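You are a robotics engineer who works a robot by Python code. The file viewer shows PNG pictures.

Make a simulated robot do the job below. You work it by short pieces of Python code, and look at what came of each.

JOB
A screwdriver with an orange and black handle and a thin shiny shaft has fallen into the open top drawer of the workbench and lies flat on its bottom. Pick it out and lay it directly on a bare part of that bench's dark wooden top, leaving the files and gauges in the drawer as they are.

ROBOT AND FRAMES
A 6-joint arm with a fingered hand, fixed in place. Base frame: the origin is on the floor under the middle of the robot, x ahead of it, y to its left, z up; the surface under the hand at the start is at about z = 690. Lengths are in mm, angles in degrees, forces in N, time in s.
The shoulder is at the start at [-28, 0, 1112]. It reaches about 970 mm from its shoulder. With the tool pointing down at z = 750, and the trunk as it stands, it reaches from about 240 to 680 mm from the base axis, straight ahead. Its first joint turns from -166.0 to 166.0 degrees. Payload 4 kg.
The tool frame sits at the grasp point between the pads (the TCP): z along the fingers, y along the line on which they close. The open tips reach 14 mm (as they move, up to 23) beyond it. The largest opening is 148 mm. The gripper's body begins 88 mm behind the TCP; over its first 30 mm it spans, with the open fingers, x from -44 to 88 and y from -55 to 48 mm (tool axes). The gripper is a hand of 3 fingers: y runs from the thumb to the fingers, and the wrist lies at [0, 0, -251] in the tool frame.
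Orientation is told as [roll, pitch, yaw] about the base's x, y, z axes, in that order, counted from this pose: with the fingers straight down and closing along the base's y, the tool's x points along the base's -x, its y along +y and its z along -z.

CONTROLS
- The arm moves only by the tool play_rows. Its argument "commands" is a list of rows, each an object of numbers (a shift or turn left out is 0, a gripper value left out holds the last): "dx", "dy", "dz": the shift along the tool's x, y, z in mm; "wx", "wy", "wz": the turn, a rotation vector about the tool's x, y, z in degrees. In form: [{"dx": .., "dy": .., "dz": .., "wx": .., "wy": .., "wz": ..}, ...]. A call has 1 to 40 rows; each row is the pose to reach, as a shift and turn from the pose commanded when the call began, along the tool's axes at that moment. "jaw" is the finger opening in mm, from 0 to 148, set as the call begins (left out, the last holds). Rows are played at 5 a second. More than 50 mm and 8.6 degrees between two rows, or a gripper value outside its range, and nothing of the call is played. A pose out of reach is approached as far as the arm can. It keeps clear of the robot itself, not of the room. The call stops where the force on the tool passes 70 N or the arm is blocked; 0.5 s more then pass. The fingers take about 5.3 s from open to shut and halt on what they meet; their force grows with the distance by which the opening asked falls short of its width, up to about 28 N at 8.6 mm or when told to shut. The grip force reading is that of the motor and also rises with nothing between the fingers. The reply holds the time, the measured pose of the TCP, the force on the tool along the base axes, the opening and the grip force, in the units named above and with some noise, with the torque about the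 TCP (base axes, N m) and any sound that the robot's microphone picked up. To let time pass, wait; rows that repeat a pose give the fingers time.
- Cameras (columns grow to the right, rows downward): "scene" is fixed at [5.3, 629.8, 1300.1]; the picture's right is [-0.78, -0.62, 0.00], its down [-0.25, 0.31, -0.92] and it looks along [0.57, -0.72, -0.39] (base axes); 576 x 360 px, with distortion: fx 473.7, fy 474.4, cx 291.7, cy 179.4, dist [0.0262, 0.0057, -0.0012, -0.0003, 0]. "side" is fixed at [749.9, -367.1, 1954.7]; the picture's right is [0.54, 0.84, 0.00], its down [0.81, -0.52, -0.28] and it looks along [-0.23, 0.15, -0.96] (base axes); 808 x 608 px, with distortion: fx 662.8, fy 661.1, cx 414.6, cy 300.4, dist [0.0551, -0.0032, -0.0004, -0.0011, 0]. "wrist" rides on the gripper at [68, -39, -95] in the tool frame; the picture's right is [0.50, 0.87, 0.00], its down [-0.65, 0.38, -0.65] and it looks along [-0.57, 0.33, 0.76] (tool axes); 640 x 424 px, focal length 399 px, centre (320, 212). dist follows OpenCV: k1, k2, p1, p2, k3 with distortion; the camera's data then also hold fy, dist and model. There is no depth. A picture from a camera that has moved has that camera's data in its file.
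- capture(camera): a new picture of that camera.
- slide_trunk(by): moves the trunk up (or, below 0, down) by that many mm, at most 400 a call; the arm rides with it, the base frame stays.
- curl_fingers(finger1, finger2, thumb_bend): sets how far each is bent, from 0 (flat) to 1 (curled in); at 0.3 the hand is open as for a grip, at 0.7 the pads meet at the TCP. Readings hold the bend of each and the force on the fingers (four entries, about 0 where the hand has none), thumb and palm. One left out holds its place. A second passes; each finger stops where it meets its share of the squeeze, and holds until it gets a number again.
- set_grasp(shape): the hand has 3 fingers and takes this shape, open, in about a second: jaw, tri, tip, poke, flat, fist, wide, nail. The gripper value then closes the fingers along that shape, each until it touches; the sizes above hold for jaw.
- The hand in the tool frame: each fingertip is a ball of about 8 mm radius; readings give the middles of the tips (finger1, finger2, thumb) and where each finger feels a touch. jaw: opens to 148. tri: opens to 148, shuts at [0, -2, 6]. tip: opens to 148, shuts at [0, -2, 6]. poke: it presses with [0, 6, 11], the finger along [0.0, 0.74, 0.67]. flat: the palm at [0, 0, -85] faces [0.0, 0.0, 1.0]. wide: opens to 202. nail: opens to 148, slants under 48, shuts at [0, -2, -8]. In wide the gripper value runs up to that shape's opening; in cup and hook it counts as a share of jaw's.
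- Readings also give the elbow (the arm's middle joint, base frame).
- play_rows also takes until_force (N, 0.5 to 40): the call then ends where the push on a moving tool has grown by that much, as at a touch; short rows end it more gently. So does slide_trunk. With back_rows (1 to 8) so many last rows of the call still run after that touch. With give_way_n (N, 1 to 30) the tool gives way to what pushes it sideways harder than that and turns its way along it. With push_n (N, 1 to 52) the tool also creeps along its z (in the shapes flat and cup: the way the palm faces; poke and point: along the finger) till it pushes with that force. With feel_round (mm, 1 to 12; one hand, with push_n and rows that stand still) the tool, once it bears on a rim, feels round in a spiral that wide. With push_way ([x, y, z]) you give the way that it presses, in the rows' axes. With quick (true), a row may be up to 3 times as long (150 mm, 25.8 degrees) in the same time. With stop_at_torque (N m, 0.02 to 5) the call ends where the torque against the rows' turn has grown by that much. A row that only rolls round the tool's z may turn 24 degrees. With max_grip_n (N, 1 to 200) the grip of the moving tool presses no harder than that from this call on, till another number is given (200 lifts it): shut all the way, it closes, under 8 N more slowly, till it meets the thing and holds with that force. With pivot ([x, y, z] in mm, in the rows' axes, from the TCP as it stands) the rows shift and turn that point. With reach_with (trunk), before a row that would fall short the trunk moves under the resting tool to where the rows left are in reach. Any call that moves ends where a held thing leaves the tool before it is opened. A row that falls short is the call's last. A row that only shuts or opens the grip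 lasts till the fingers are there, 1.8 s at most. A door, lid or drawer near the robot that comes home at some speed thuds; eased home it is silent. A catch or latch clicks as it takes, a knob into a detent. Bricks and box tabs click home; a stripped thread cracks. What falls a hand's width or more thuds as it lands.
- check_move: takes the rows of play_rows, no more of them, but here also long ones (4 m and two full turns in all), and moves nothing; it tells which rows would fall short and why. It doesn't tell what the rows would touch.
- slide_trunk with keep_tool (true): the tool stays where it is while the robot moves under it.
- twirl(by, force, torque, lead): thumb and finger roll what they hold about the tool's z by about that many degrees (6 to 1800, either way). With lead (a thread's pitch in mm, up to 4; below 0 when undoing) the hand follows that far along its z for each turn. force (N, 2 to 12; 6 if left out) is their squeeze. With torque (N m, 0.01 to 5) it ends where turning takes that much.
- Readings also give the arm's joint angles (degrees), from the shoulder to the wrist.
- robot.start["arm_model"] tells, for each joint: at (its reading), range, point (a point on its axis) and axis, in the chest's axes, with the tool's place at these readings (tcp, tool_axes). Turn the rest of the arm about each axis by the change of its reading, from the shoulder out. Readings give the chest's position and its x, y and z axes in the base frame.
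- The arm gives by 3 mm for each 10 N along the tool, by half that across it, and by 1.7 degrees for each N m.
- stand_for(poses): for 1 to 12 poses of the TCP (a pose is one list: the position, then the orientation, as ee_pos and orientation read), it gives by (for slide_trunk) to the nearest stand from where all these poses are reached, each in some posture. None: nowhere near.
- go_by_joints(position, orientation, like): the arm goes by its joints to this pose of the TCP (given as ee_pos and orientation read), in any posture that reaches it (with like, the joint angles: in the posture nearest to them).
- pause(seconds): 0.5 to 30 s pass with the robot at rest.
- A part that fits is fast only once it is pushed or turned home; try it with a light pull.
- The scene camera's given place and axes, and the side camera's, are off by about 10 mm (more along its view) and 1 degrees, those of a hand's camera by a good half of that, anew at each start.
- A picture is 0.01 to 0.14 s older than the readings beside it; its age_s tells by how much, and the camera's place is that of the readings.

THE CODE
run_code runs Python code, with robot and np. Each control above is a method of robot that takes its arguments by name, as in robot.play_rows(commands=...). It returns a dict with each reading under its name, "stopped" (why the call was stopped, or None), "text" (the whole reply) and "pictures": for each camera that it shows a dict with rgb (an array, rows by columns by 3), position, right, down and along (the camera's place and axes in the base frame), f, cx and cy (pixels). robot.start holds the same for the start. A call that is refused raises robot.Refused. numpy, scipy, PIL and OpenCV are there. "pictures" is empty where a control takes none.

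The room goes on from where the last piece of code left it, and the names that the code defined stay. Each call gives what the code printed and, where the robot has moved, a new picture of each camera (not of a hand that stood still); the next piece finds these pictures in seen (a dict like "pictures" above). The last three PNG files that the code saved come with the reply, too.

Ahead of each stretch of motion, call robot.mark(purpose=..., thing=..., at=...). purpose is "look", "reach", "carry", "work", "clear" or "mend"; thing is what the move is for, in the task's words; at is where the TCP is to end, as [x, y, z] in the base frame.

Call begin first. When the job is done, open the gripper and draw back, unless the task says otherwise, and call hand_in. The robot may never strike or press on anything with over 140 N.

Request:
begin()

```text
The code runs in /workdir/runs/start0.
time_s: 0.0
ee_pos: [516.9, 66.6, 1055.4]
orientation: [0.0, 0.0, 0.0]
wrist_force: [-1.0, -0.3, -0.7]
wrist_torque: [0.0, 0.0, 0.04]
grip_width: 148.1
grasp_force: 0.0
shape: jaw
bend: [0.3, 0.3, 0.3]
finger forces: [0.1, 0.0, 0.0, 0.0, 0.0, 0.0]
fingertips: [[70.8, 41.1, 5.4], [-70.9, 40.4, 6.0], [0.2, -81.9, 6.4]]
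joint angles: [-7.5, 21.8, 0.0, 84.8, -1.2, 65.1, -82.1]
elbow: [187.9, 22.7, 1416.7]
trunk travel left (down, up): [-263.0, 54.0]
chest position: [-57.5, 0.7, 1115.8]
chest axes: [[0.9896, 0.0002, -0.1439], [-0.0002, 1.0, 0.0], [0.1439, 0.0, 0.9896]]
at 0 s; pictures: scene, wrist, side
```

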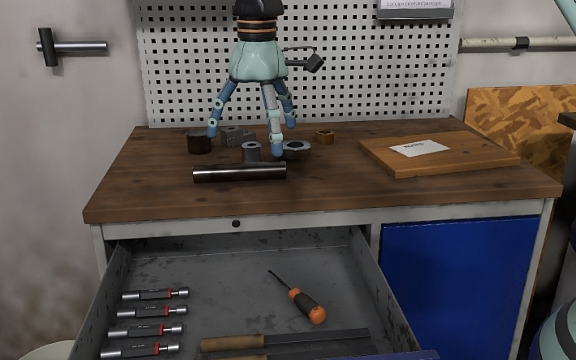

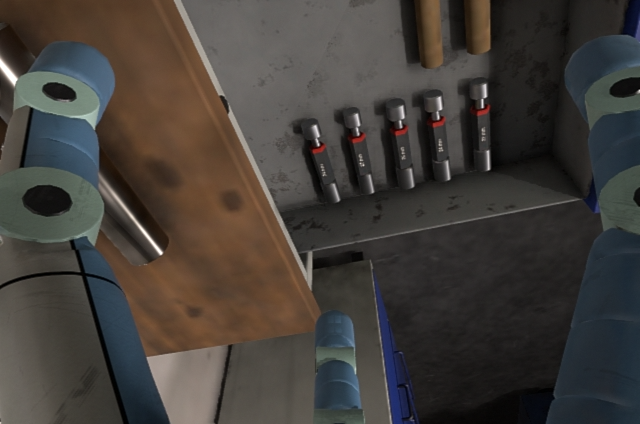

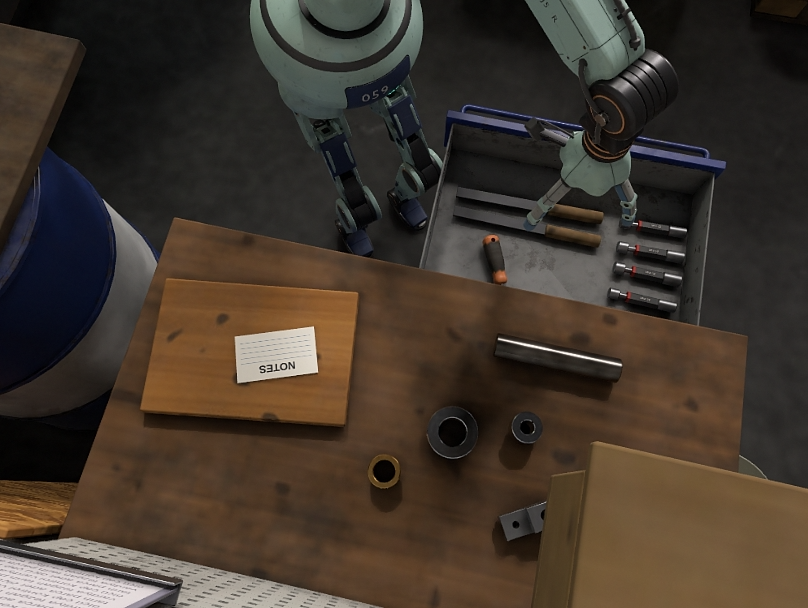

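```python
import cv2, json
from PIL import Image
S=robot.start
print({k:v for k,v in S.items() if k not in('pictures','text')})
P=S['pictures']
for k,v in P.items(): print(k,{a:b for a,b in v.items() if a!='rgb'})
def crop(pic,x0,y0,x1,y1,s,name):
    im=Image.fromarray(np.asarray(pic['rgb']).astype(np.uint8)).crop((x0,y0,x1,y1)).resize(((x1-x0)*s,(y1-y0)*s),Image.BICUBIC)
    im.save(name)
crop(P['scene'],180,220,420,360,5,'a.png')
crop(P['side'],410,160,620,320,6,'b.png')
```

```text
{'stopped': None, 'time_s': 0.0, 'ee_pos': [516.9, 66.6, 1055.4], 'orientation': [0.0, 0.0, 0.0], 'wrist_force': [-1.0, -0.3, -0.7], 'wrist_torque': [0.0, 0.0, 0.04], 'grip_width': 148.1, 'grasp_force': 0.0, 'shape': 'jaw', 'bend': [0.3, 0.3, 0.3], 'finger forces': [0.1, 0.0, 0.0, 0.0, 0.0, 0.0], 'fingertips': [[70.8, 41.1, 5.4], [-70.9, 40.4, 6.0], [0.2, -81.9, 6.4]], 'joint angles': [-7.5, 21.8, 0.0, 84.8, -1.2, 65.1, -82.1], 'elbow': [187.9, 22.7, 1416.7], 'trunk travel left (down, up)': [-263.0, 54.0], 'chest position': [-57.5, 0.7, 1115.8], 'chest axes': [[0.9896, 0.0002, -0.1439], [-0.0002, 1.0, 0.0], [0.1439, 0.0, 0.9896]], 'arm_model': {'at': [-7.48, 21.82, 0.0, 84.84, -1.18, 65.13, -82.11], 'range': [[-164.0, 164.0], [-84.0, 118.0], [0.0, 0.0], [2.0, 147.0], [-164.0, 164.0], [-115.0, 115.0], [-172.0, 172.0]], 'point': [[30.0, 0.0, -167.5], [30.0, 0.0, 0.0], [71.4, 5.4, 104.3], [203.0, 22.7, 333.5], [318.8, 37.9, 338.2], [542.1, 67.2, 270.8], [552.1, 67.2, 201.6]], 'axis': [[0.0, 0.0, -1.0], [-0.1301, 0.9915, 0.0], [0.0, 0.0, 0.0], [-0.1301, 0.9915, 0.0], [0.9499, 0.1247, -0.2866], [-0.136, 0.9905, -0.0198], [0.1442, 0.0, -0.9895]], 'slides': [False, False, False, False, False, False, False], 'tcp': [578.2, 67.2, 22.8], 'tool_axes': [[-0.9895, -0.0001, -0.1442], [-0.0001, 1.0, 0.0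], [0.1442, 0.0, -0.9895]]}}
scene {'position': array([   5.3,  629.8, 1300.1]), 'right': array([-0.7812, -0.6243,  0.    ]), 'down': array([-0.2464,  0.3083, -0.9188]), 'along': array([ 0.5736, -0.7178, -0.3947]), 'f': 473.7, 'cx': 291.7, 'cy': 179.4, 'fy': 474.4, 'dist': array([ 0.0262,  0.0057, -0.0012, -0.0003,  0.    ]), 'model': 'radial', 'age_s': 0.102}
wrist {'position': array([ 451.9,   29.1, 1150.9]), 'right': array([-5.003e-01,  8.659e-01,  4.000e-04]), 'down': array([0.6554, 0.3784, 0.6536]), 'along': array([ 0.5658,  0.3272, -0.7568]), 'f': 399.1, 'cx': 320.0, 'cy': 212.0, 'age_s': 0.048}
side {'position': array([ 749.9, -367.1, 1954.7]), 'right': array([0.5382, 0.8428, 0.    ]), 'down': array([ 0.8098, -0.5172, -0.2768]), 'along': array([-0.2333,  0.149 , -0.9609]), 'f': 662.8, 'cx': 414.6, 'cy': 300.4, 'fy': 661.1, 'dist': array([ 0.0551, -0.0032, -0.0004, -0.0011,  0.    ]), 'model': 'radial', 'age_s': 0.068}
at 0 s; pictures: a.png, b.png
```

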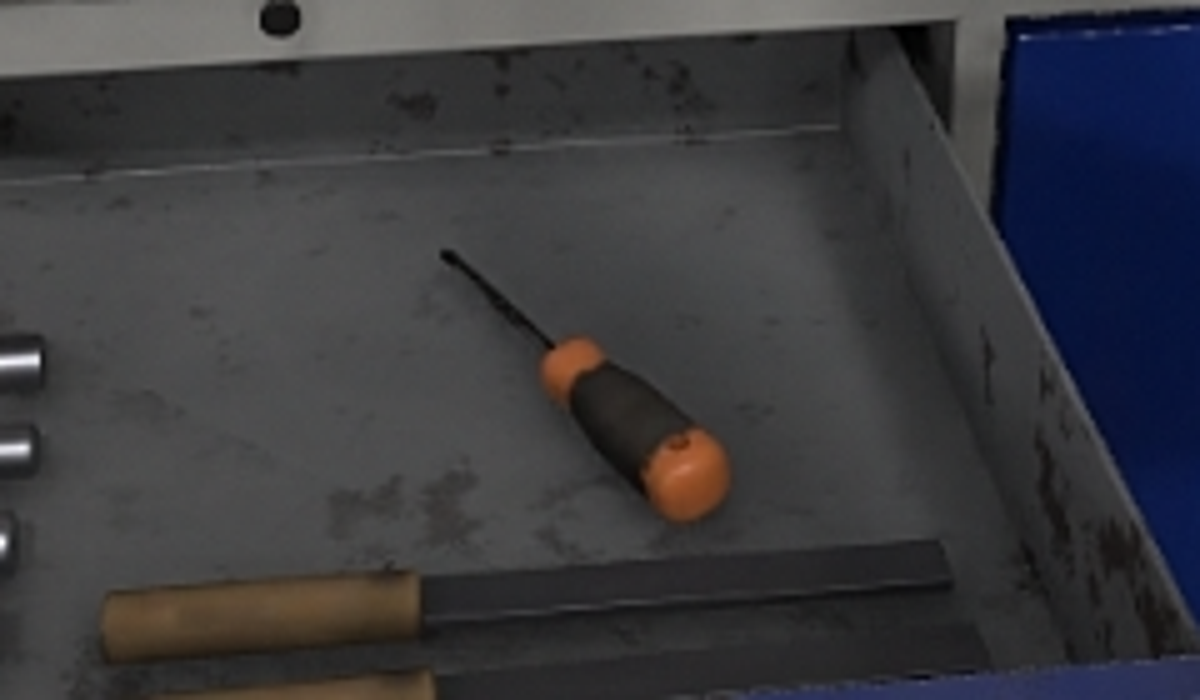

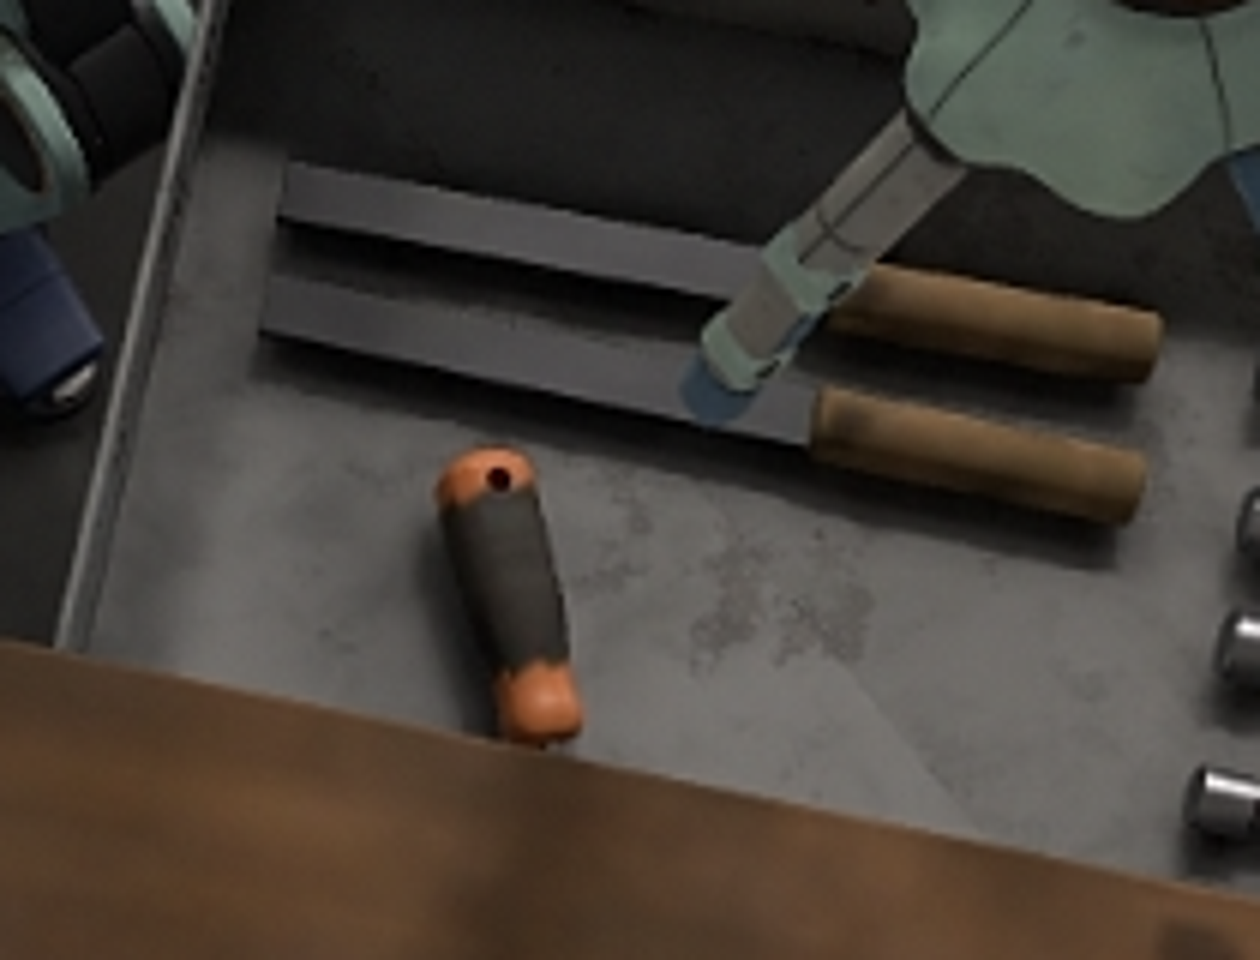

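```python
def K(p): return np.array([[p['f'],0,p['cx']],[0,p.get('fy',p['f']),p['cy']],[0,0,1.]])
def D(p): return np.array(p.get('dist',np.zeros(5)),float)
def Rm(p): return np.array([p['right'],p['down'],p['along']],float)
def ray(p,uv):
    n=cv2.undistortPoints(np.array([[uv]],float),K(p),D(p))[0,0]
    d=Rm(p).T@np.array([n[0],n[1],1.]); return np.array(p['position'],float),d/np.linalg.norm(d)
def proj(p,X):
    X=np.atleast_2d(np.array(X,float)); c=(X-p['position'])@Rm(p).T
    return cv2.projectPoints(c,np.zeros(3),np.zeros(3),K(p),D(p))[0][:,0]
def tri(*obs):
    A=np.zeros((3,3));b=np.zeros(3);rs=[]
    for p,uv in obs:
        o,d=ray(p,uv);M=np.eye(3)-np.outer(d,d);A+=M;b+=M@o;rs.append((o,M))
    X=np.linalg.solve(A,b)
    return X.round(1),[round(np.linalg.norm(M@(X-o)),1) for o,M in rs]
def onz(p,uv,z):
    o,d=ray(p,uv);return (o+d*(z-o[2])/d[2]).round(1)
sc,sd,wr=P['scene'],P['side'],P['wrist']
A=lambda x,y:(180+x/5-.5,220+y/5-.5)
B=lambda x,y:(410+x/6-.5,160+y/6-.5)
print('hole',tri((sc,A(679,441)),(sd,B(498,478))))
print('butt ctr',tri((sc,A(685,474)),(sd,B(487,492))))
print('neck ctr',tri((sc,A(574,369)),(sd,B(540,708))))
print('file tip corner',tri((sc,A(940,541)),(sd,B(260,330))))
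print('file tip corner2',tri((sc,A(951,582)),(sd,B(270,277))))
print('file handle end',tri((sc,A(105,626)),(sd,B(1138,490)),(wr,(432,66))))
print('bench corners',tri((sc,(83,211)),(sd,(747,336))),tri((sc,(563,185)),(sd,(175,217))))
print('brass',tri((sc,(325,131)),(sd,(384,471))))
print('tips',tri((sc,(277,150)),(sd,(532,224))))
crop(P['scene'],60,100,576,360,3,'a.png')
crop(P['side'],400,90,760,400,4,'b.png')
crop(P['wrist'],180,0,640,280,3,'c.png')
```

```text
hole (array([427.6,  25.5, 717.6]), [np.float64(2.2), np.float64(2.2)])
butt ctr (array([425.6,  24.2, 702.3]), [np.float64(2.0), np.float64(2.0)])
neck ctr (array([499.2,  -2.7, 701. ]), [np.float64(3.7), np.float64(3.7)])
file tip corner (array([333.1,  -7.3, 698.7]), [np.float64(0.7), np.float64(0.7)])
file tip corner2 (array([318.9,   7.2, 697.4]), [np.float64(1.6), np.float64(1.6)])
file handle end (array([538.7, 217. , 699.6]), [np.float64(2.4), np.float64(8.3), np.float64(7.8)])
bench corners (array([837.3, 233.6, 875.4]), [np.float64(4.4), np.float64(4.4)]) (array([ 137.3, -469.8,  881.6]), [np.float64(1.6), np.float64(1.6)])
brass (array([ 701.3, -388.8,  914. ]), [np.float64(2.0), np.float64(2.0)])
tips (array([ 523.4,    4.9, 1008.9]), [np.float64(12.1), np.float64(12.1)])
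at 0 s; pictures: a.png, b.png, c.png
```

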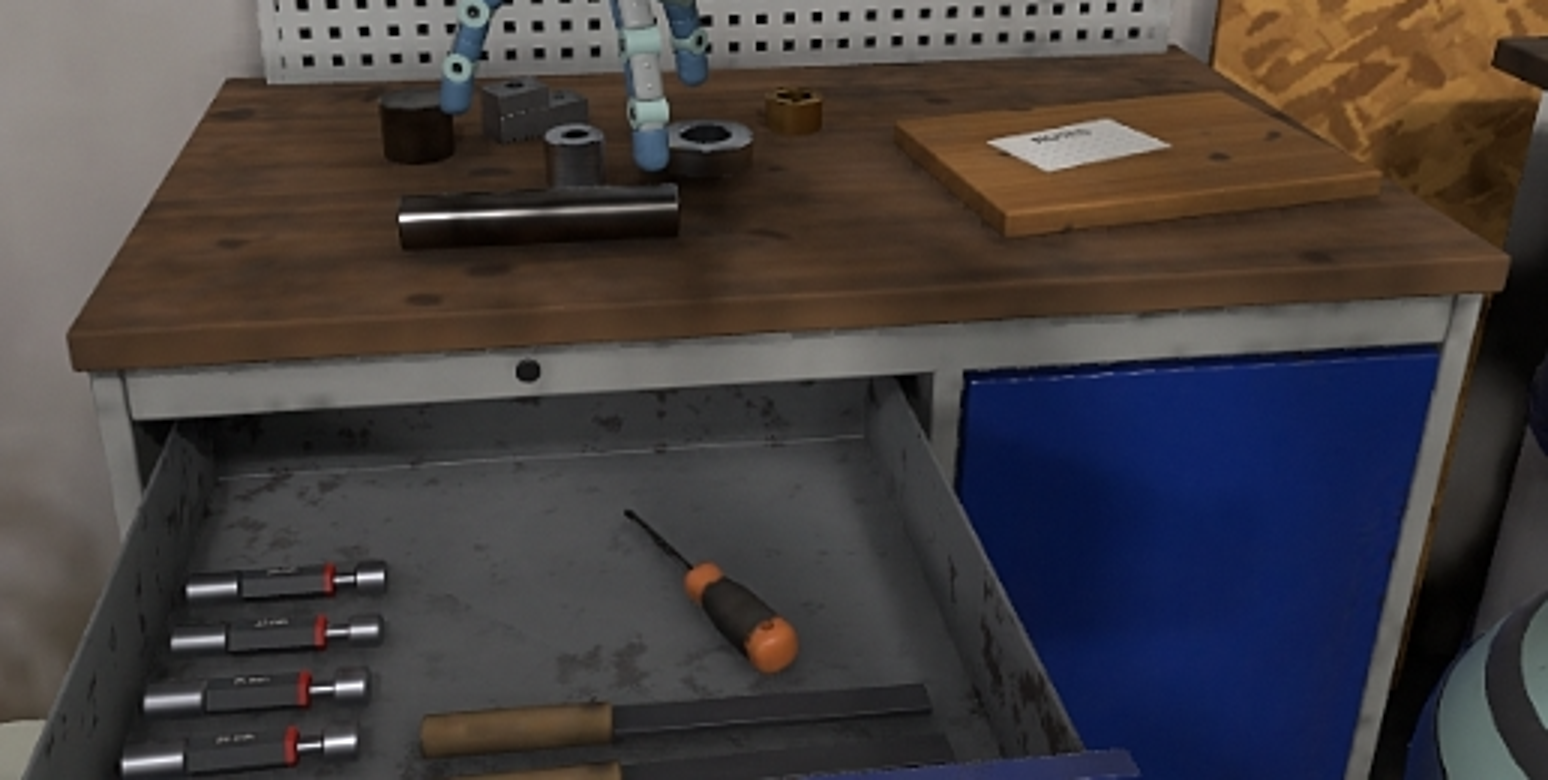

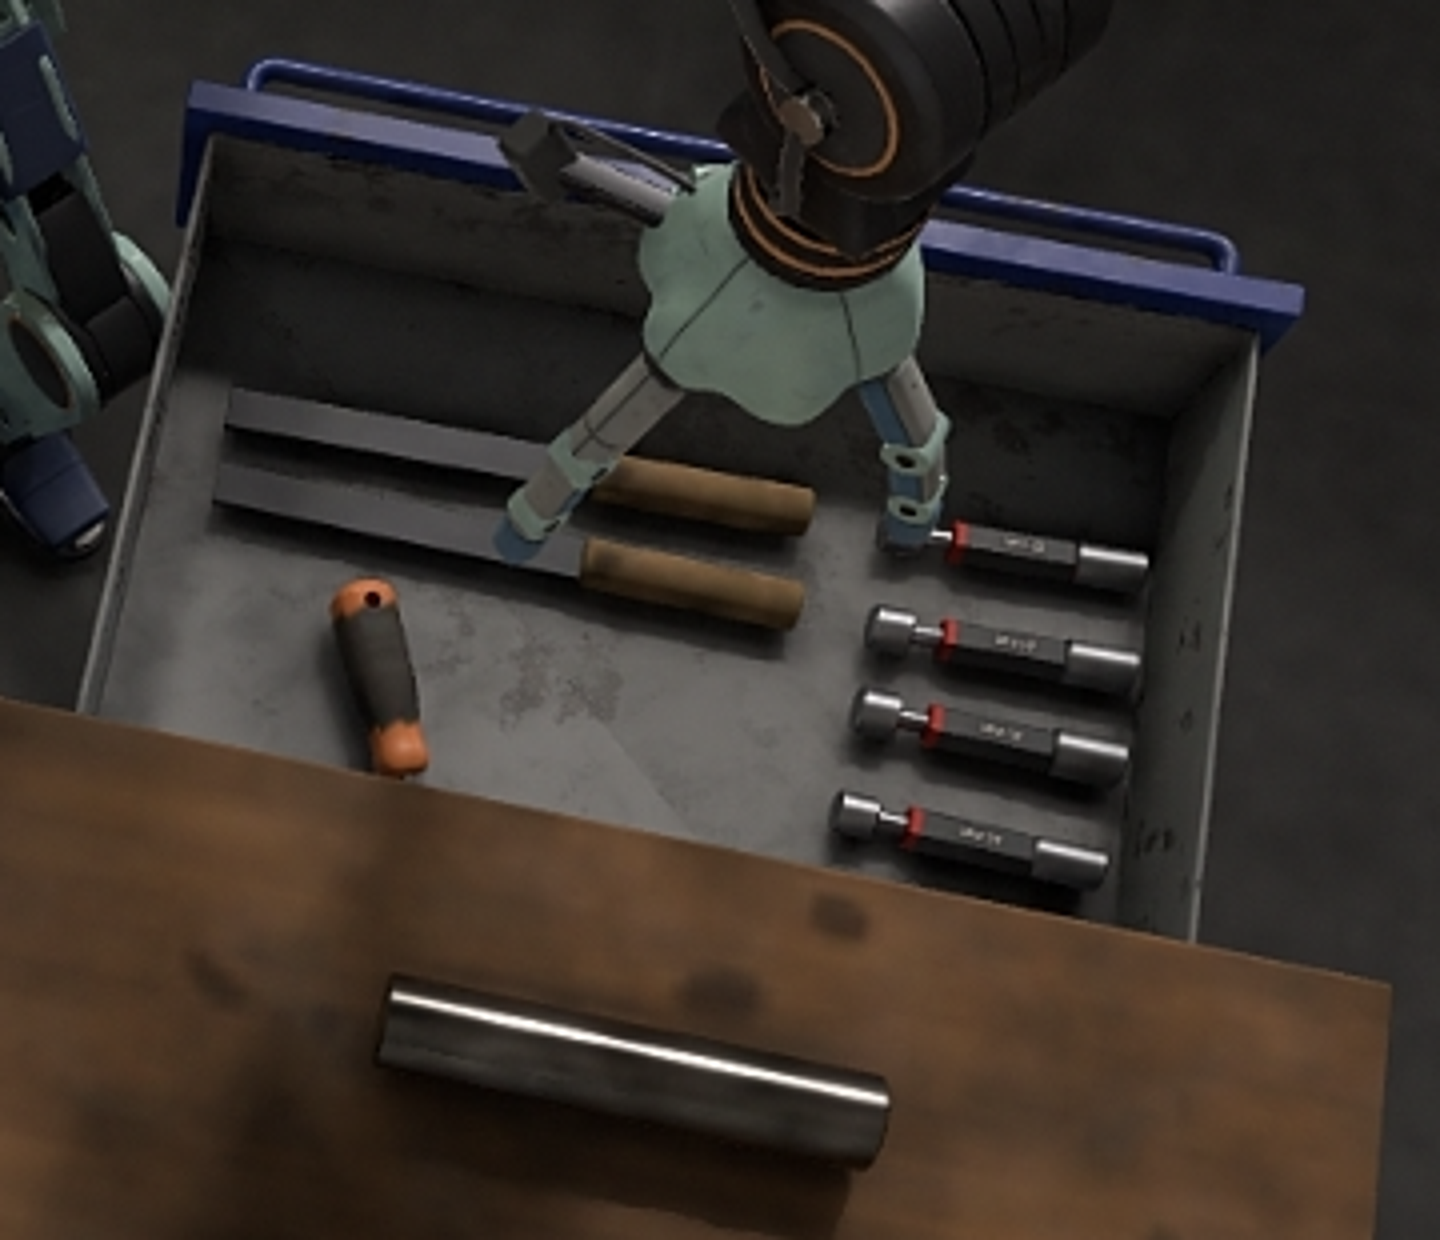

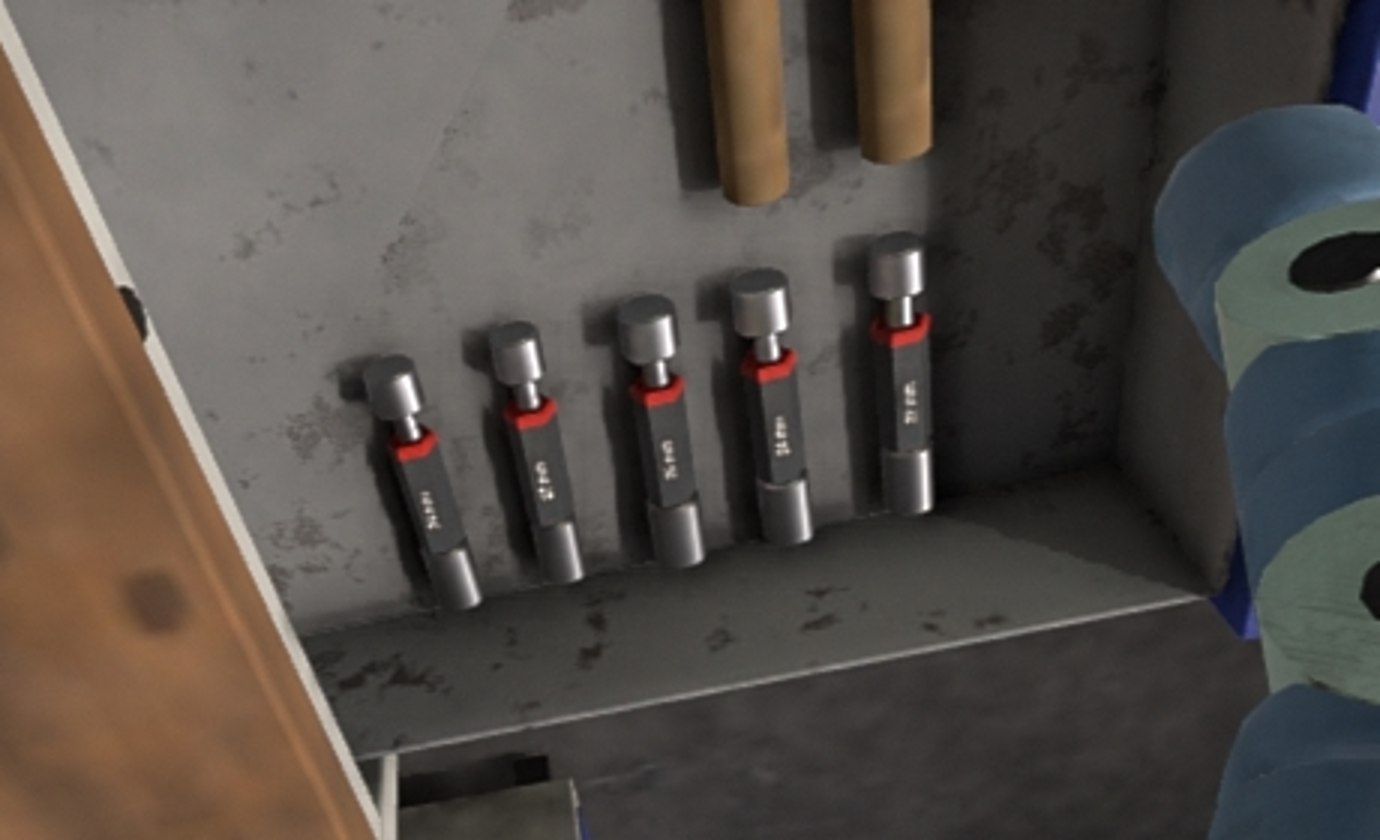

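```python
from scipy.spatial.transform import Rotation as Ro
from scipy.optimize import least_squares
R0=np.diag([-1.,1,-1])
def Rtool(o): return Ro.from_euler('xyz',o,degrees=True).as_matrix()@R0
def tips(r): return np.array(r['ee_pos'])+np.array(r['fingertips'])@Rtool(r['orientation']).T
T=tips(S); print(T)
for p in(sc,sd,wr): print(proj(p,T).round(1))
a=lambda x,y:(60+x/3-.5,100+y/3-.5)
b=lambda x,y:(400+x/4-.5,90+y/4-.5)
c=lambda x,y:(180+x/3-.5,y/3-.5)
feats={
'hole':{'sc':A(679,441),'sd':B(498,478)},
'butt':{'sc':A(685,474),'sd':B(487,492)},
'neck':{'sc':A(574,369),'sd':B(540,708)},
'ft1':{'sc':A(940,541),'sd':B(260,330)},
'ft2':{'sc':A(951,582),'sd':B(270,277)},
'fh':{'sc':A(105,626),'sd':B(1135,490),'wr':c(756,190)},
'cL':{'sc':a(68,335),'sd':b(1391,987)},
'cR':{'sc':a(1508,256),'sd':(174.5,217)},
'brass':{'sc':a(794,95),'sd':(384,471)},
'ring':{'sc':a(706,135),'sd':(452,432)},
'ring2':{'sc':a(574,134),'sd':(527.5,427)},
'g2':{'sc':a(329,580),'sd':b(913,828),'wr':c(531,415)},
'g3':{'sc':a(320,632),'sd':b(935,726),'wr':c(658,393)},
'g4':{'sc':a(304,689),'sd':b(949,640),'wr':c(770,368)},
'g5':{'sc':a(291,745),'sd':b(959,542),'wr':c(902,332)},
'knot':{'sc':a(424,299),'sd':b(838,915),'wr':c(155,601)},
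'dcorner':{'sd':b(1258,334),'wr':c(1212,597)},
'dcornerB':{'sd':b(1170,417),'wr':c(1115,462)},
}
known=[('sc',T[0],a(651,154)),('sc',T[1],a(455,98)),('sc',T[2],a(693,70)),('sd',T[2],b(517,540)),('sd',T[1],b(905,528))]
cams={'sc':sc,'sd':sd,'wr':wr}
def adj(p,x):
    q=dict(p);R=Ro.from_rotvec(np.radians(x[3:6])).as_matrix()
    q['position']=p['position']+x[:3]
    for k in('right','down','along'):q[k]=R@p[k]
    return q
names=list(feats)
X0=np.array([tri(*[(cams[k],v) for k,v in feats[n].items()])[0] for n in names])
def res(x):
    cs={k:adj(cams[k],x[6*i:6*i+6]) for i,k in enumerate(cams)}
    X=x[18:].reshape(-1,3);r=[]
    for n,Xn in zip(names,X):
        for k,uv in feats[n].items(): r+=list((proj(cs[k],Xn)[0]-uv)/0.8)
    for k,Xk,uv in known: r+=list((proj(cs[k],Xk)[0]-uv)/1.0)
    r+=list(x[:18]/np.array([8,8,8,.6,.6,.6]*2+[3,3,3,.4,.4,.4]))
    return np.array(r)
o=least_squares(res,np.r_[np.zeros(18),X0.ravel()],loss='soft_l1')
print(o.x[:18].reshape(3,6).round(2),np.abs(o.fun).max(),o.fun.std())
F=dict(zip(names,o.x[18:].reshape(-1,3)))
for n in names: print(n,F[n].round(1))
xs=o.x[:18].reshape(3,6)
sc2,sd2,wr2=[adj(cams[k],xs[i]) for i,k in enumerate(cams)]
```

```text
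[[ 446.1  107.7 1050. ]
 [ 587.8  107.  1049.4]
 [ 516.7  -15.3 1049. ]]
[[279.7 153.4]
 [216.2 135.7]
 [293.5 127.1]]
[[570.6 141.8]
 [627.3 214.8]
 [530.8 218.9]]
[[606.5  50.4]
 [318.7 328.3]
 [ 34.9  47.4]]
[[-2.17 -4.33 -1.73  0.14  0.38 -0.02]
 [ 0.35  8.99 -2.53  0.01  0.38  0.16]
 [ 0.87 -8.15  2.78  0.31 -0.41 -0.54]] 7.355216782067755 1.2266288133655632
hole [417.5  31.8 719.5]
butt [415.4  30.5 704.3]
neck [488.6   3.7 702.1]
ft1 [323.5  -0.8 701.3]
ft2 [309.5  13.7 700.3]
fh [535.6 215.  695.7]
cL [826.8 238.3 873.4]
cR [ 131.  -462.7  881.2]
brass [ 693.2 -381.   908.2]
ring [ 699.5 -261.1  901.7]
ring2 [ 755.8 -160.5  917.5]
g2 [652.4 184.4 728.7]
g3 [616.8 221.6 732.2]
g4 [587.4 255.5 727.9]
g5 [550.4 288.8 731.3]
knot [683.9  63.2 884.4]
dcorner [557.7 432.4 796.4]
dcornerB [553.3 425.9 712.6]
at 0 s; pictures: none, as the robot has not moved
```

```python
feats.update({
'g1':{'sc':a(329,580),'wr':c(414,447)},
'g2':{'sc':a(320,632),'sd':b(913,828),'wr':c(531,415)},
'g3':{'sc':a(304,689),'sd':b(935,726),'wr':c(658,393)},
'g4':{'sc':a(291,745),'sd':b(949,640),'wr':c(770,368)},
'g5':{'sd':b(959,542),'wr':c(902,332)}})
names=list(feats)
X0=np.array([tri(*[(cams[k],v) for k,v in feats[n].items()])[0] for n in names])
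o=least_squares(res,np.r_[np.zeros(18),X0.ravel()],loss='soft_l1')
print(o.x[:18].reshape(3,6).round(2),np.abs(o.fun).max(),o.fun.std())
F=dict(zip(names,o.x[18:].reshape(-1,3)))
for n in names: print(n,F[n].round(1))
xs=o.x[:18].reshape(3,6)
sc2,sd2,wr2=[adj(cams[k],xs[i]) for i,k in enumerate(cams)]
u=F['cL']-F['cR'];u[2]=0;u/=np.linalg.norm(u);v=np.array([-u[1],u[0],0]);print(u,v)
O=F['cR'].copy();O[2]=0
UV=lambda X:np.array([(X-O)@u,(X-O)@v,X[2]]).round(1)
for n in names: print(n,UV(F[n]))
tip=onz(sc2,A(445,255),698);print('tip',tip,UV(tip))
zt=F['dcorner'][2]
for q in (b(212,137),b(83,710)): X=onz(sd2,q,zt);print('wall',X,UV(X))
for q in (B(480,444),B(543,745),B(437,500),B(536,480),B(455,580),B(556,556),B(497,680),B(570,662)): X=onz(sd2,q,704);print('h',X,UV(X))
```

```text
[[-1.21 -4.93 -1.36  0.39  0.18 -0.14]
 [-4.68  5.19 -2.68  0.21  0.1   0.03]
 [-0.64 -6.08  2.18 -0.04  0.12 -0.05]] 2.0256917934230048 0.38019999273308636
hole [419.2  33.1 718.8]
butt [417.2  31.8 703.6]
neck [490.3   4.8 701.6]
ft1 [3.252e+02 7.000e-01 7.001e+02]
ft2 [311.2  15.3 699.2]
fh [532.9 217.2 698. ]
cL [828.2 238.2 875.2]
cR [ 130.9 -461.4  877.5]
brass [ 693.1 -381.   906.6]
ring [ 699.7 -261.1  900.8]
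ring2 [ 756.2 -160.7  917.2]
g2 [656.7 196.2 697.7]
g3 [620.2 236.7 699. ]
g4 [587.5 270.4 698.9]
g5 [548.2 308.  696.8]
knot [683.   66.  878.2]
dcorner [553.5 450.  777.4]
dcornerB [549.5 448.  683.9]
g1 [694.5 159.9 699.7]
[0.7059513  0.70826038 0.        ] [-0.70826038  0.7059513   0.        ]
hole [553.7 144.9 718.8]
butt [551.4 145.5 703.6]
neck [583.9  74.6 701.6]
ft1 [464.4 188.6 700.1]
ft2 [464.9 208.8 699.2]
fh [764.4 194.4 698. ]
cL [987.8   0.  875.2]
cR [  0.    0.  877.5]
brass [ 453.8 -341.4  906.6]
ring [ 543.4 -261.4  900.8]
ring2 [ 654.5 -230.6  917.2]
g2 [836.9  91.8 697.7]
g3 [839.8 146.3 699. ]
g4 [840.7 193.2 698.9]
g5 [839.5 247.6 696.8]
knot [763.2 -18.7 878.2]
dcorner [943.8 344.1 777.4]
dcornerB [939.6 345.5 683.9]
g1 [837.9  39.4 699.7]
tip [588.2 -26.3 698. ] [631.  -16.7 698. ]
wall [188.3  86.2 777.4] [428.3 345.9 777.4]
wall [ 408.2 -131.3  777.4] [429.5  36.7 777.4]
h [402.   39.7 704. ] [546.3 161.8 704. ]
h [501.2  -2.9 704. ] [586.1  61.4 704. ]
h [410.9  16.2 704. ] [535.9 138.9 704. ]
h [422.8  48.2 704. ] [567. 153. 704.]
h [437.8   5.2 704. ] [547.1 112.1 704. ]
h [448.8  38.4 704. ] [578.4 127.7 704. ]
h [474.4  -2.9 704. ] [567.2  80.4 704. ]
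h [482.2  21.1 704. ] [589.7  91.8 704. ]
at 0 s; pictures: none, as the robot has not moved
```

```python
def XY(uu,vv,z): return O+uu*u+vv*v+np.array([0,0,z])
def ortho(p,z,u0,u1,v0,v1,s,name,rgb=None):
    us=np.arange(u0,u1,1/s);vs=np.arange(v1,v0,-1/s)
    U,V=np.meshgrid(us,vs);X=O+U[...,None]*u+V[...,None]*v+[0,0,z]
    m=proj(p,X.reshape(-1,3)).reshape(U.shape+(2,)).astype(np.float32)
    im=cv2.remap(np.asarray(p['rgb'] if rgb is None else rgb).astype(np.uint8),m[...,0],m[...,1],cv2.INTER_CUBIC)
    for g in range(int(np.ceil(u0/100))*100,u1,100):
        x=int((g-u0)*s);cv2.line(im,(x,0),(x,im.shape[0]),(0,160,0),1);cv2.putText(im,str(g),(x+2,14),0,.5,(255,255,0))
    for g in range(int(np.ceil(v0/100))*100,v1,100):
        y=int((v1-g)*s);cv2.line(im,(0,y),(im.shape[1],y),(0,160,0),1);cv2.putText(im,str(g),(2,y-2),0,.5,(255,255,0))
    Image.fromarray(im).save(name)
ortho(sd2,877,-20,1000,-520,60,1.3,'a.png')
print(XY(445,-115,900))
print(robot.stand_for(poses=[[455,26,800,0,0,-20],[455,26,710,0,0,-20],[420,62,950,0,0,-25],list(XY(445,-115,950))+[0,0,-40],list(XY(445,-115,900))+[0,0,-40]]))
cmd_p=np.array(S['ee_pos'],float);cmd_R=Rtool(S['orientation'])
def rows(path):
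    out=[]
    for p,o in path:
        d=cmd_R.T@(np.array(p)-cmd_p);w=Ro.from_matrix(cmd_R.T@Rtool(o)).as_rotvec(degrees=True)
        out.append(dict(dx=float(d[0]),dy=float(d[1]),dz=float(d[2]),wx=float(w[0]),wy=float(w[1]),wz=float(w[2])))
    return out
def bez(pts,t):
    pts=[np.array(p,float) for p in pts]
    while len(pts)>1: pts=[(1-t)*a_+t*b_ for a_,b_ in zip(pts,pts[1:])]
    return pts[0]
ease=lambda t:0.5-0.5*np.cos(np.pi*t)
def curve(pts,y0,y1,n): return [(bez(pts,ease(i/n)),[0,0,y0+(y1-y0)*ease(i/n)]) for i in range(1,n+1)]
path=curve([cmd_p,[455,26,950],[455,26,790]],0,-20,12)
for p,o_ in path: print(UV(p),o_)
print(robot.check_move(commands=rows(path)))
```

```text
[ 526.52800134 -227.41191031  900.        ]
{'stopped': None, 'text': 'by: 0.0', 'by': 0.0, 'pictures': {}}
[ 644.    99.9 1051.8] [0, 0, np.float64(-0.3407417371093169)]
[ 637.1  101.3 1041. ] [0, 0, np.float64(-1.339745962155613)]
[ 626.8  103.5 1023.4] [0, 0, np.float64(-2.9289321881345245)]
[614.7 106.  999.3] [0, 0, np.float64(-4.999999999999999)]
[602.7 108.5 969.8] [0, 0, np.float64(-7.411809548974793)]
[592.1 110.8 936.4] [0, 0, np.float64(-9.999999999999998)]
[583.9 112.5 901.1] [0, 0, np.float64(-12.588190451025207)]
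[578.5 113.6 866.6] [0, 0, np.float64(-14.999999999999998)]
[575.5 114.2 835.7] [0, 0, np.float64(-17.071067811865476)]
[574.3 114.5 811.2] [0, 0, np.float64(-18.66025403784439)]
[574.  114.6 795.4] [0, 0, np.float64(-19.65925826289068)]
[574.  114.6 790. ] [0, 0, np.float64(-20.0)]
{'stopped': None, 'text': 'every row is in reach\nfingertips at the last pose, as now bent (base frame): [[403.0, 89.0, 785.0], [537.0, 41.0, 785.0], [428.0, -50.0, 785.0]]', 'every row is in reach': '', 'fingertips at the last pose, as now bent (base frame)': [[403.0, 89.0, 785.0], [537.0, 41.0, 785.0], [428.0, -50.0, 785.0]], 'pictures': {}}
at 0 s; pictures: scene, wrist, side, a.png
```

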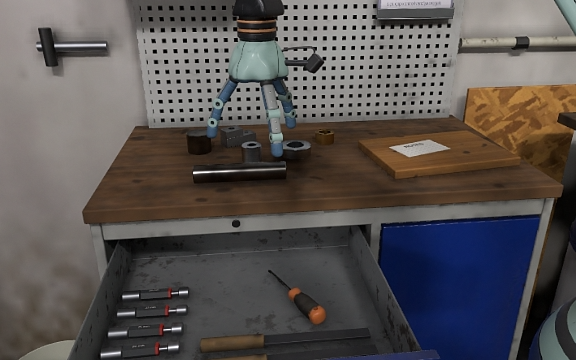

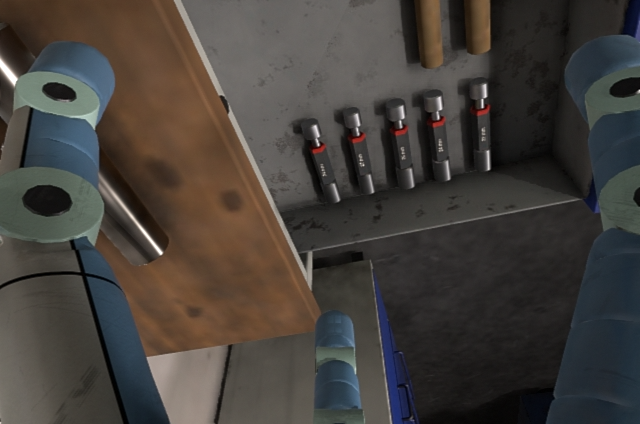

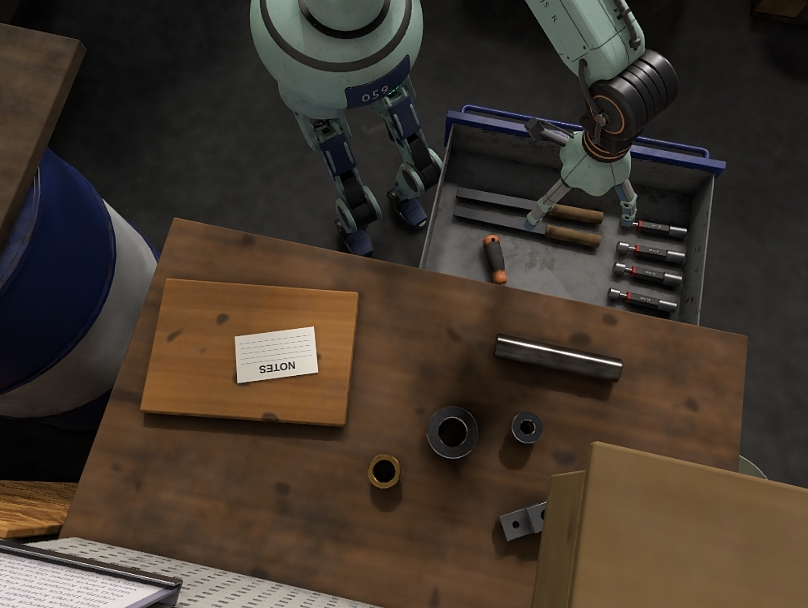

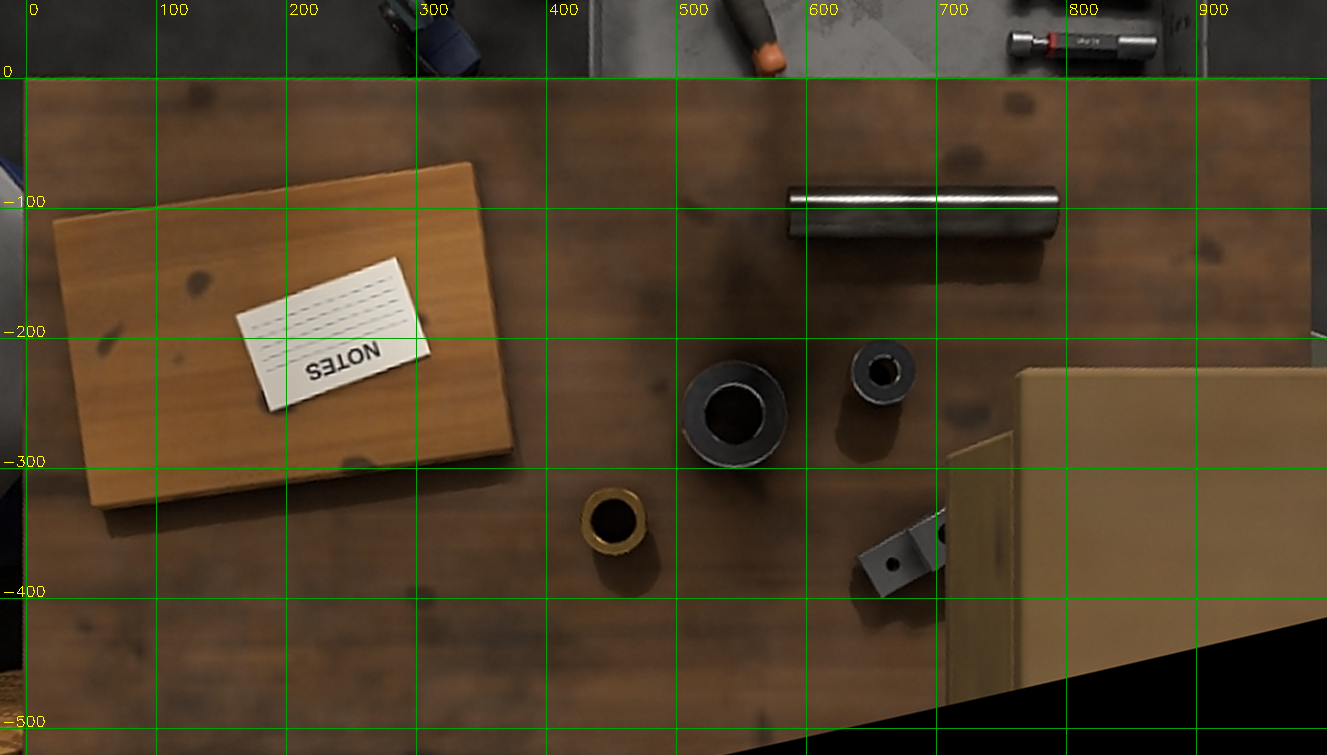

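```python
def go(path,**kw):
    global cmd_p,cmd_R,last
    r=robot.play_rows(commands=rows(path),**kw);last=r
    cmd_p=np.array(path[-1][0],float);cmd_R=Rtool(path[-1][1])
    print(r['text']);return r
robot.mark(purpose='reach',thing='screwdriver',at=[455,26,780])
path=curve([cmd_p,[450,35,980],[455,26,780]],0,-20,13)
r=go(path,jaw=88)
```

```text
time_s: 3.0
ee_pos: [456.0, 27.1, 781.5]
orientation: [-0.1, 0.1, -20.0]
wrist_force: [-0.5, -0.7, -0.3]
wrist_torque: [0.02, -0.02, 0.0]
grip_width: 88.0
grasp_force: 0.1
shape: jaw
bend: [0.46, 0.47, 0.46]
finger forces: [0.1, 0.1, 0.1, 0.0, 0.0, 0.0]
fingertips: [[45.4, 26.1, 6.3], [-43.3, 26.5, 5.6], [-0.1, -52.0, 6.2]]
joint angles: [-3.2, 40.5, 0.0, 106.6, -1.2, 24.8, -65.8]
elbow: [278.7, 13.6, 1330.9]
joints allow a turn about the tool's z of: [240.0, -100.0]
trunk travel left (down, up): [-263.0, 54.0]
chest position: [-57.5, 0.6, 1115.8]
chest axes: [[0.9896, 0.0, -0.1439], [0.0, 1.0, 0.0001], [0.1439, -0.0001, 0.9896]]
at 3 s; pictures: scene, wrist, side
```

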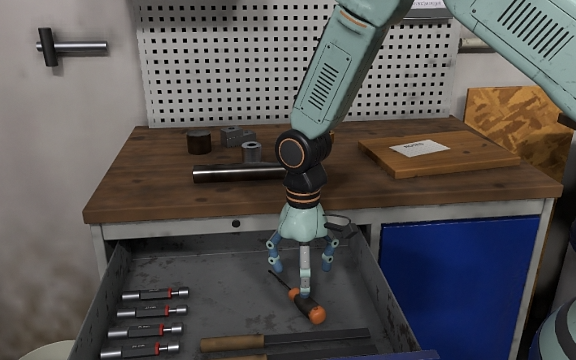

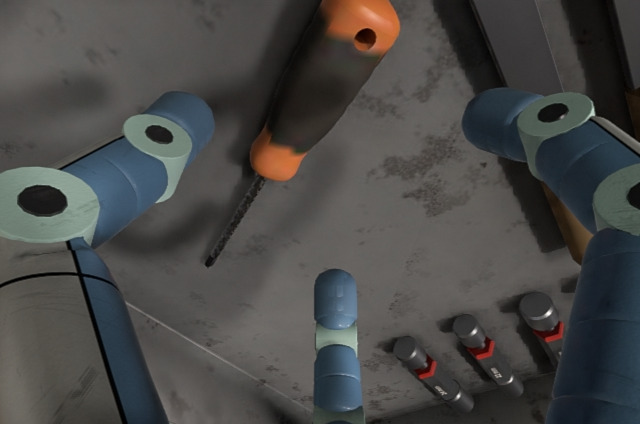

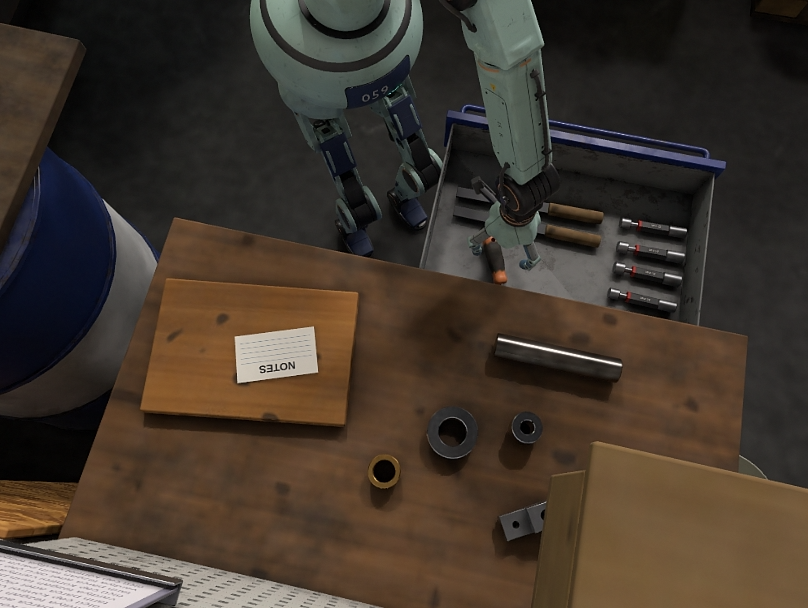

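```python
P1=dict(seen);r1=r;T1=tips(r);w1=P1['wrist']
print(T1)
print({a_:b_ for a_,b_ in w1.items() if a_!='rgb'})
for p in(sc2,sd2,w1): print(proj(p,T1).round(1))
print(proj(w1,[F['hole'],F['neck'],F['butt'],F['g1'],F['g2'],F['g3']]).round(1))
crop(P1['scene'],240,190,380,340,7,'a.png')
crop(P1['side'],440,170,580,300,7,'b.png')
crop(w1,0,0,640,424,2,'c.png')
```

```text
[[422.25056428  67.14708634 775.2337041 ]
 [505.73954541  37.18655292 775.77819321]
 [438.29522816 -21.80466544 775.39060129]]
{'position': array([378.8,  14.4, 876.5]), 'right': array([-1.749e-01,  9.846e-01,  9.000e-04]), 'down': array([0.7467, 0.132 , 0.652 ]), 'along': array([ 0.6419,  0.1148, -0.7582]), 'f': 399.1, 'cx': 320.0, 'cy': 212.0, 'age_s': 0.049}
[[303.3 291.2]
 [278.3 266.9]
 [324.4 265.7]]
[[511.5 220.6]
 [523.8 263.1]
 [477.6 250.6]]
[[479.5 116.1]
 [320.4 291.9]
 [153.6 117.3]]
[[350.2  22.3]
 [262.9 149. ]
 [346.1   5.1]
 [419.3 369.8]
 [475.2 348.9]
 [543.6 330.9]]
at 3 s; pictures: a.png, b.png, c.png
```

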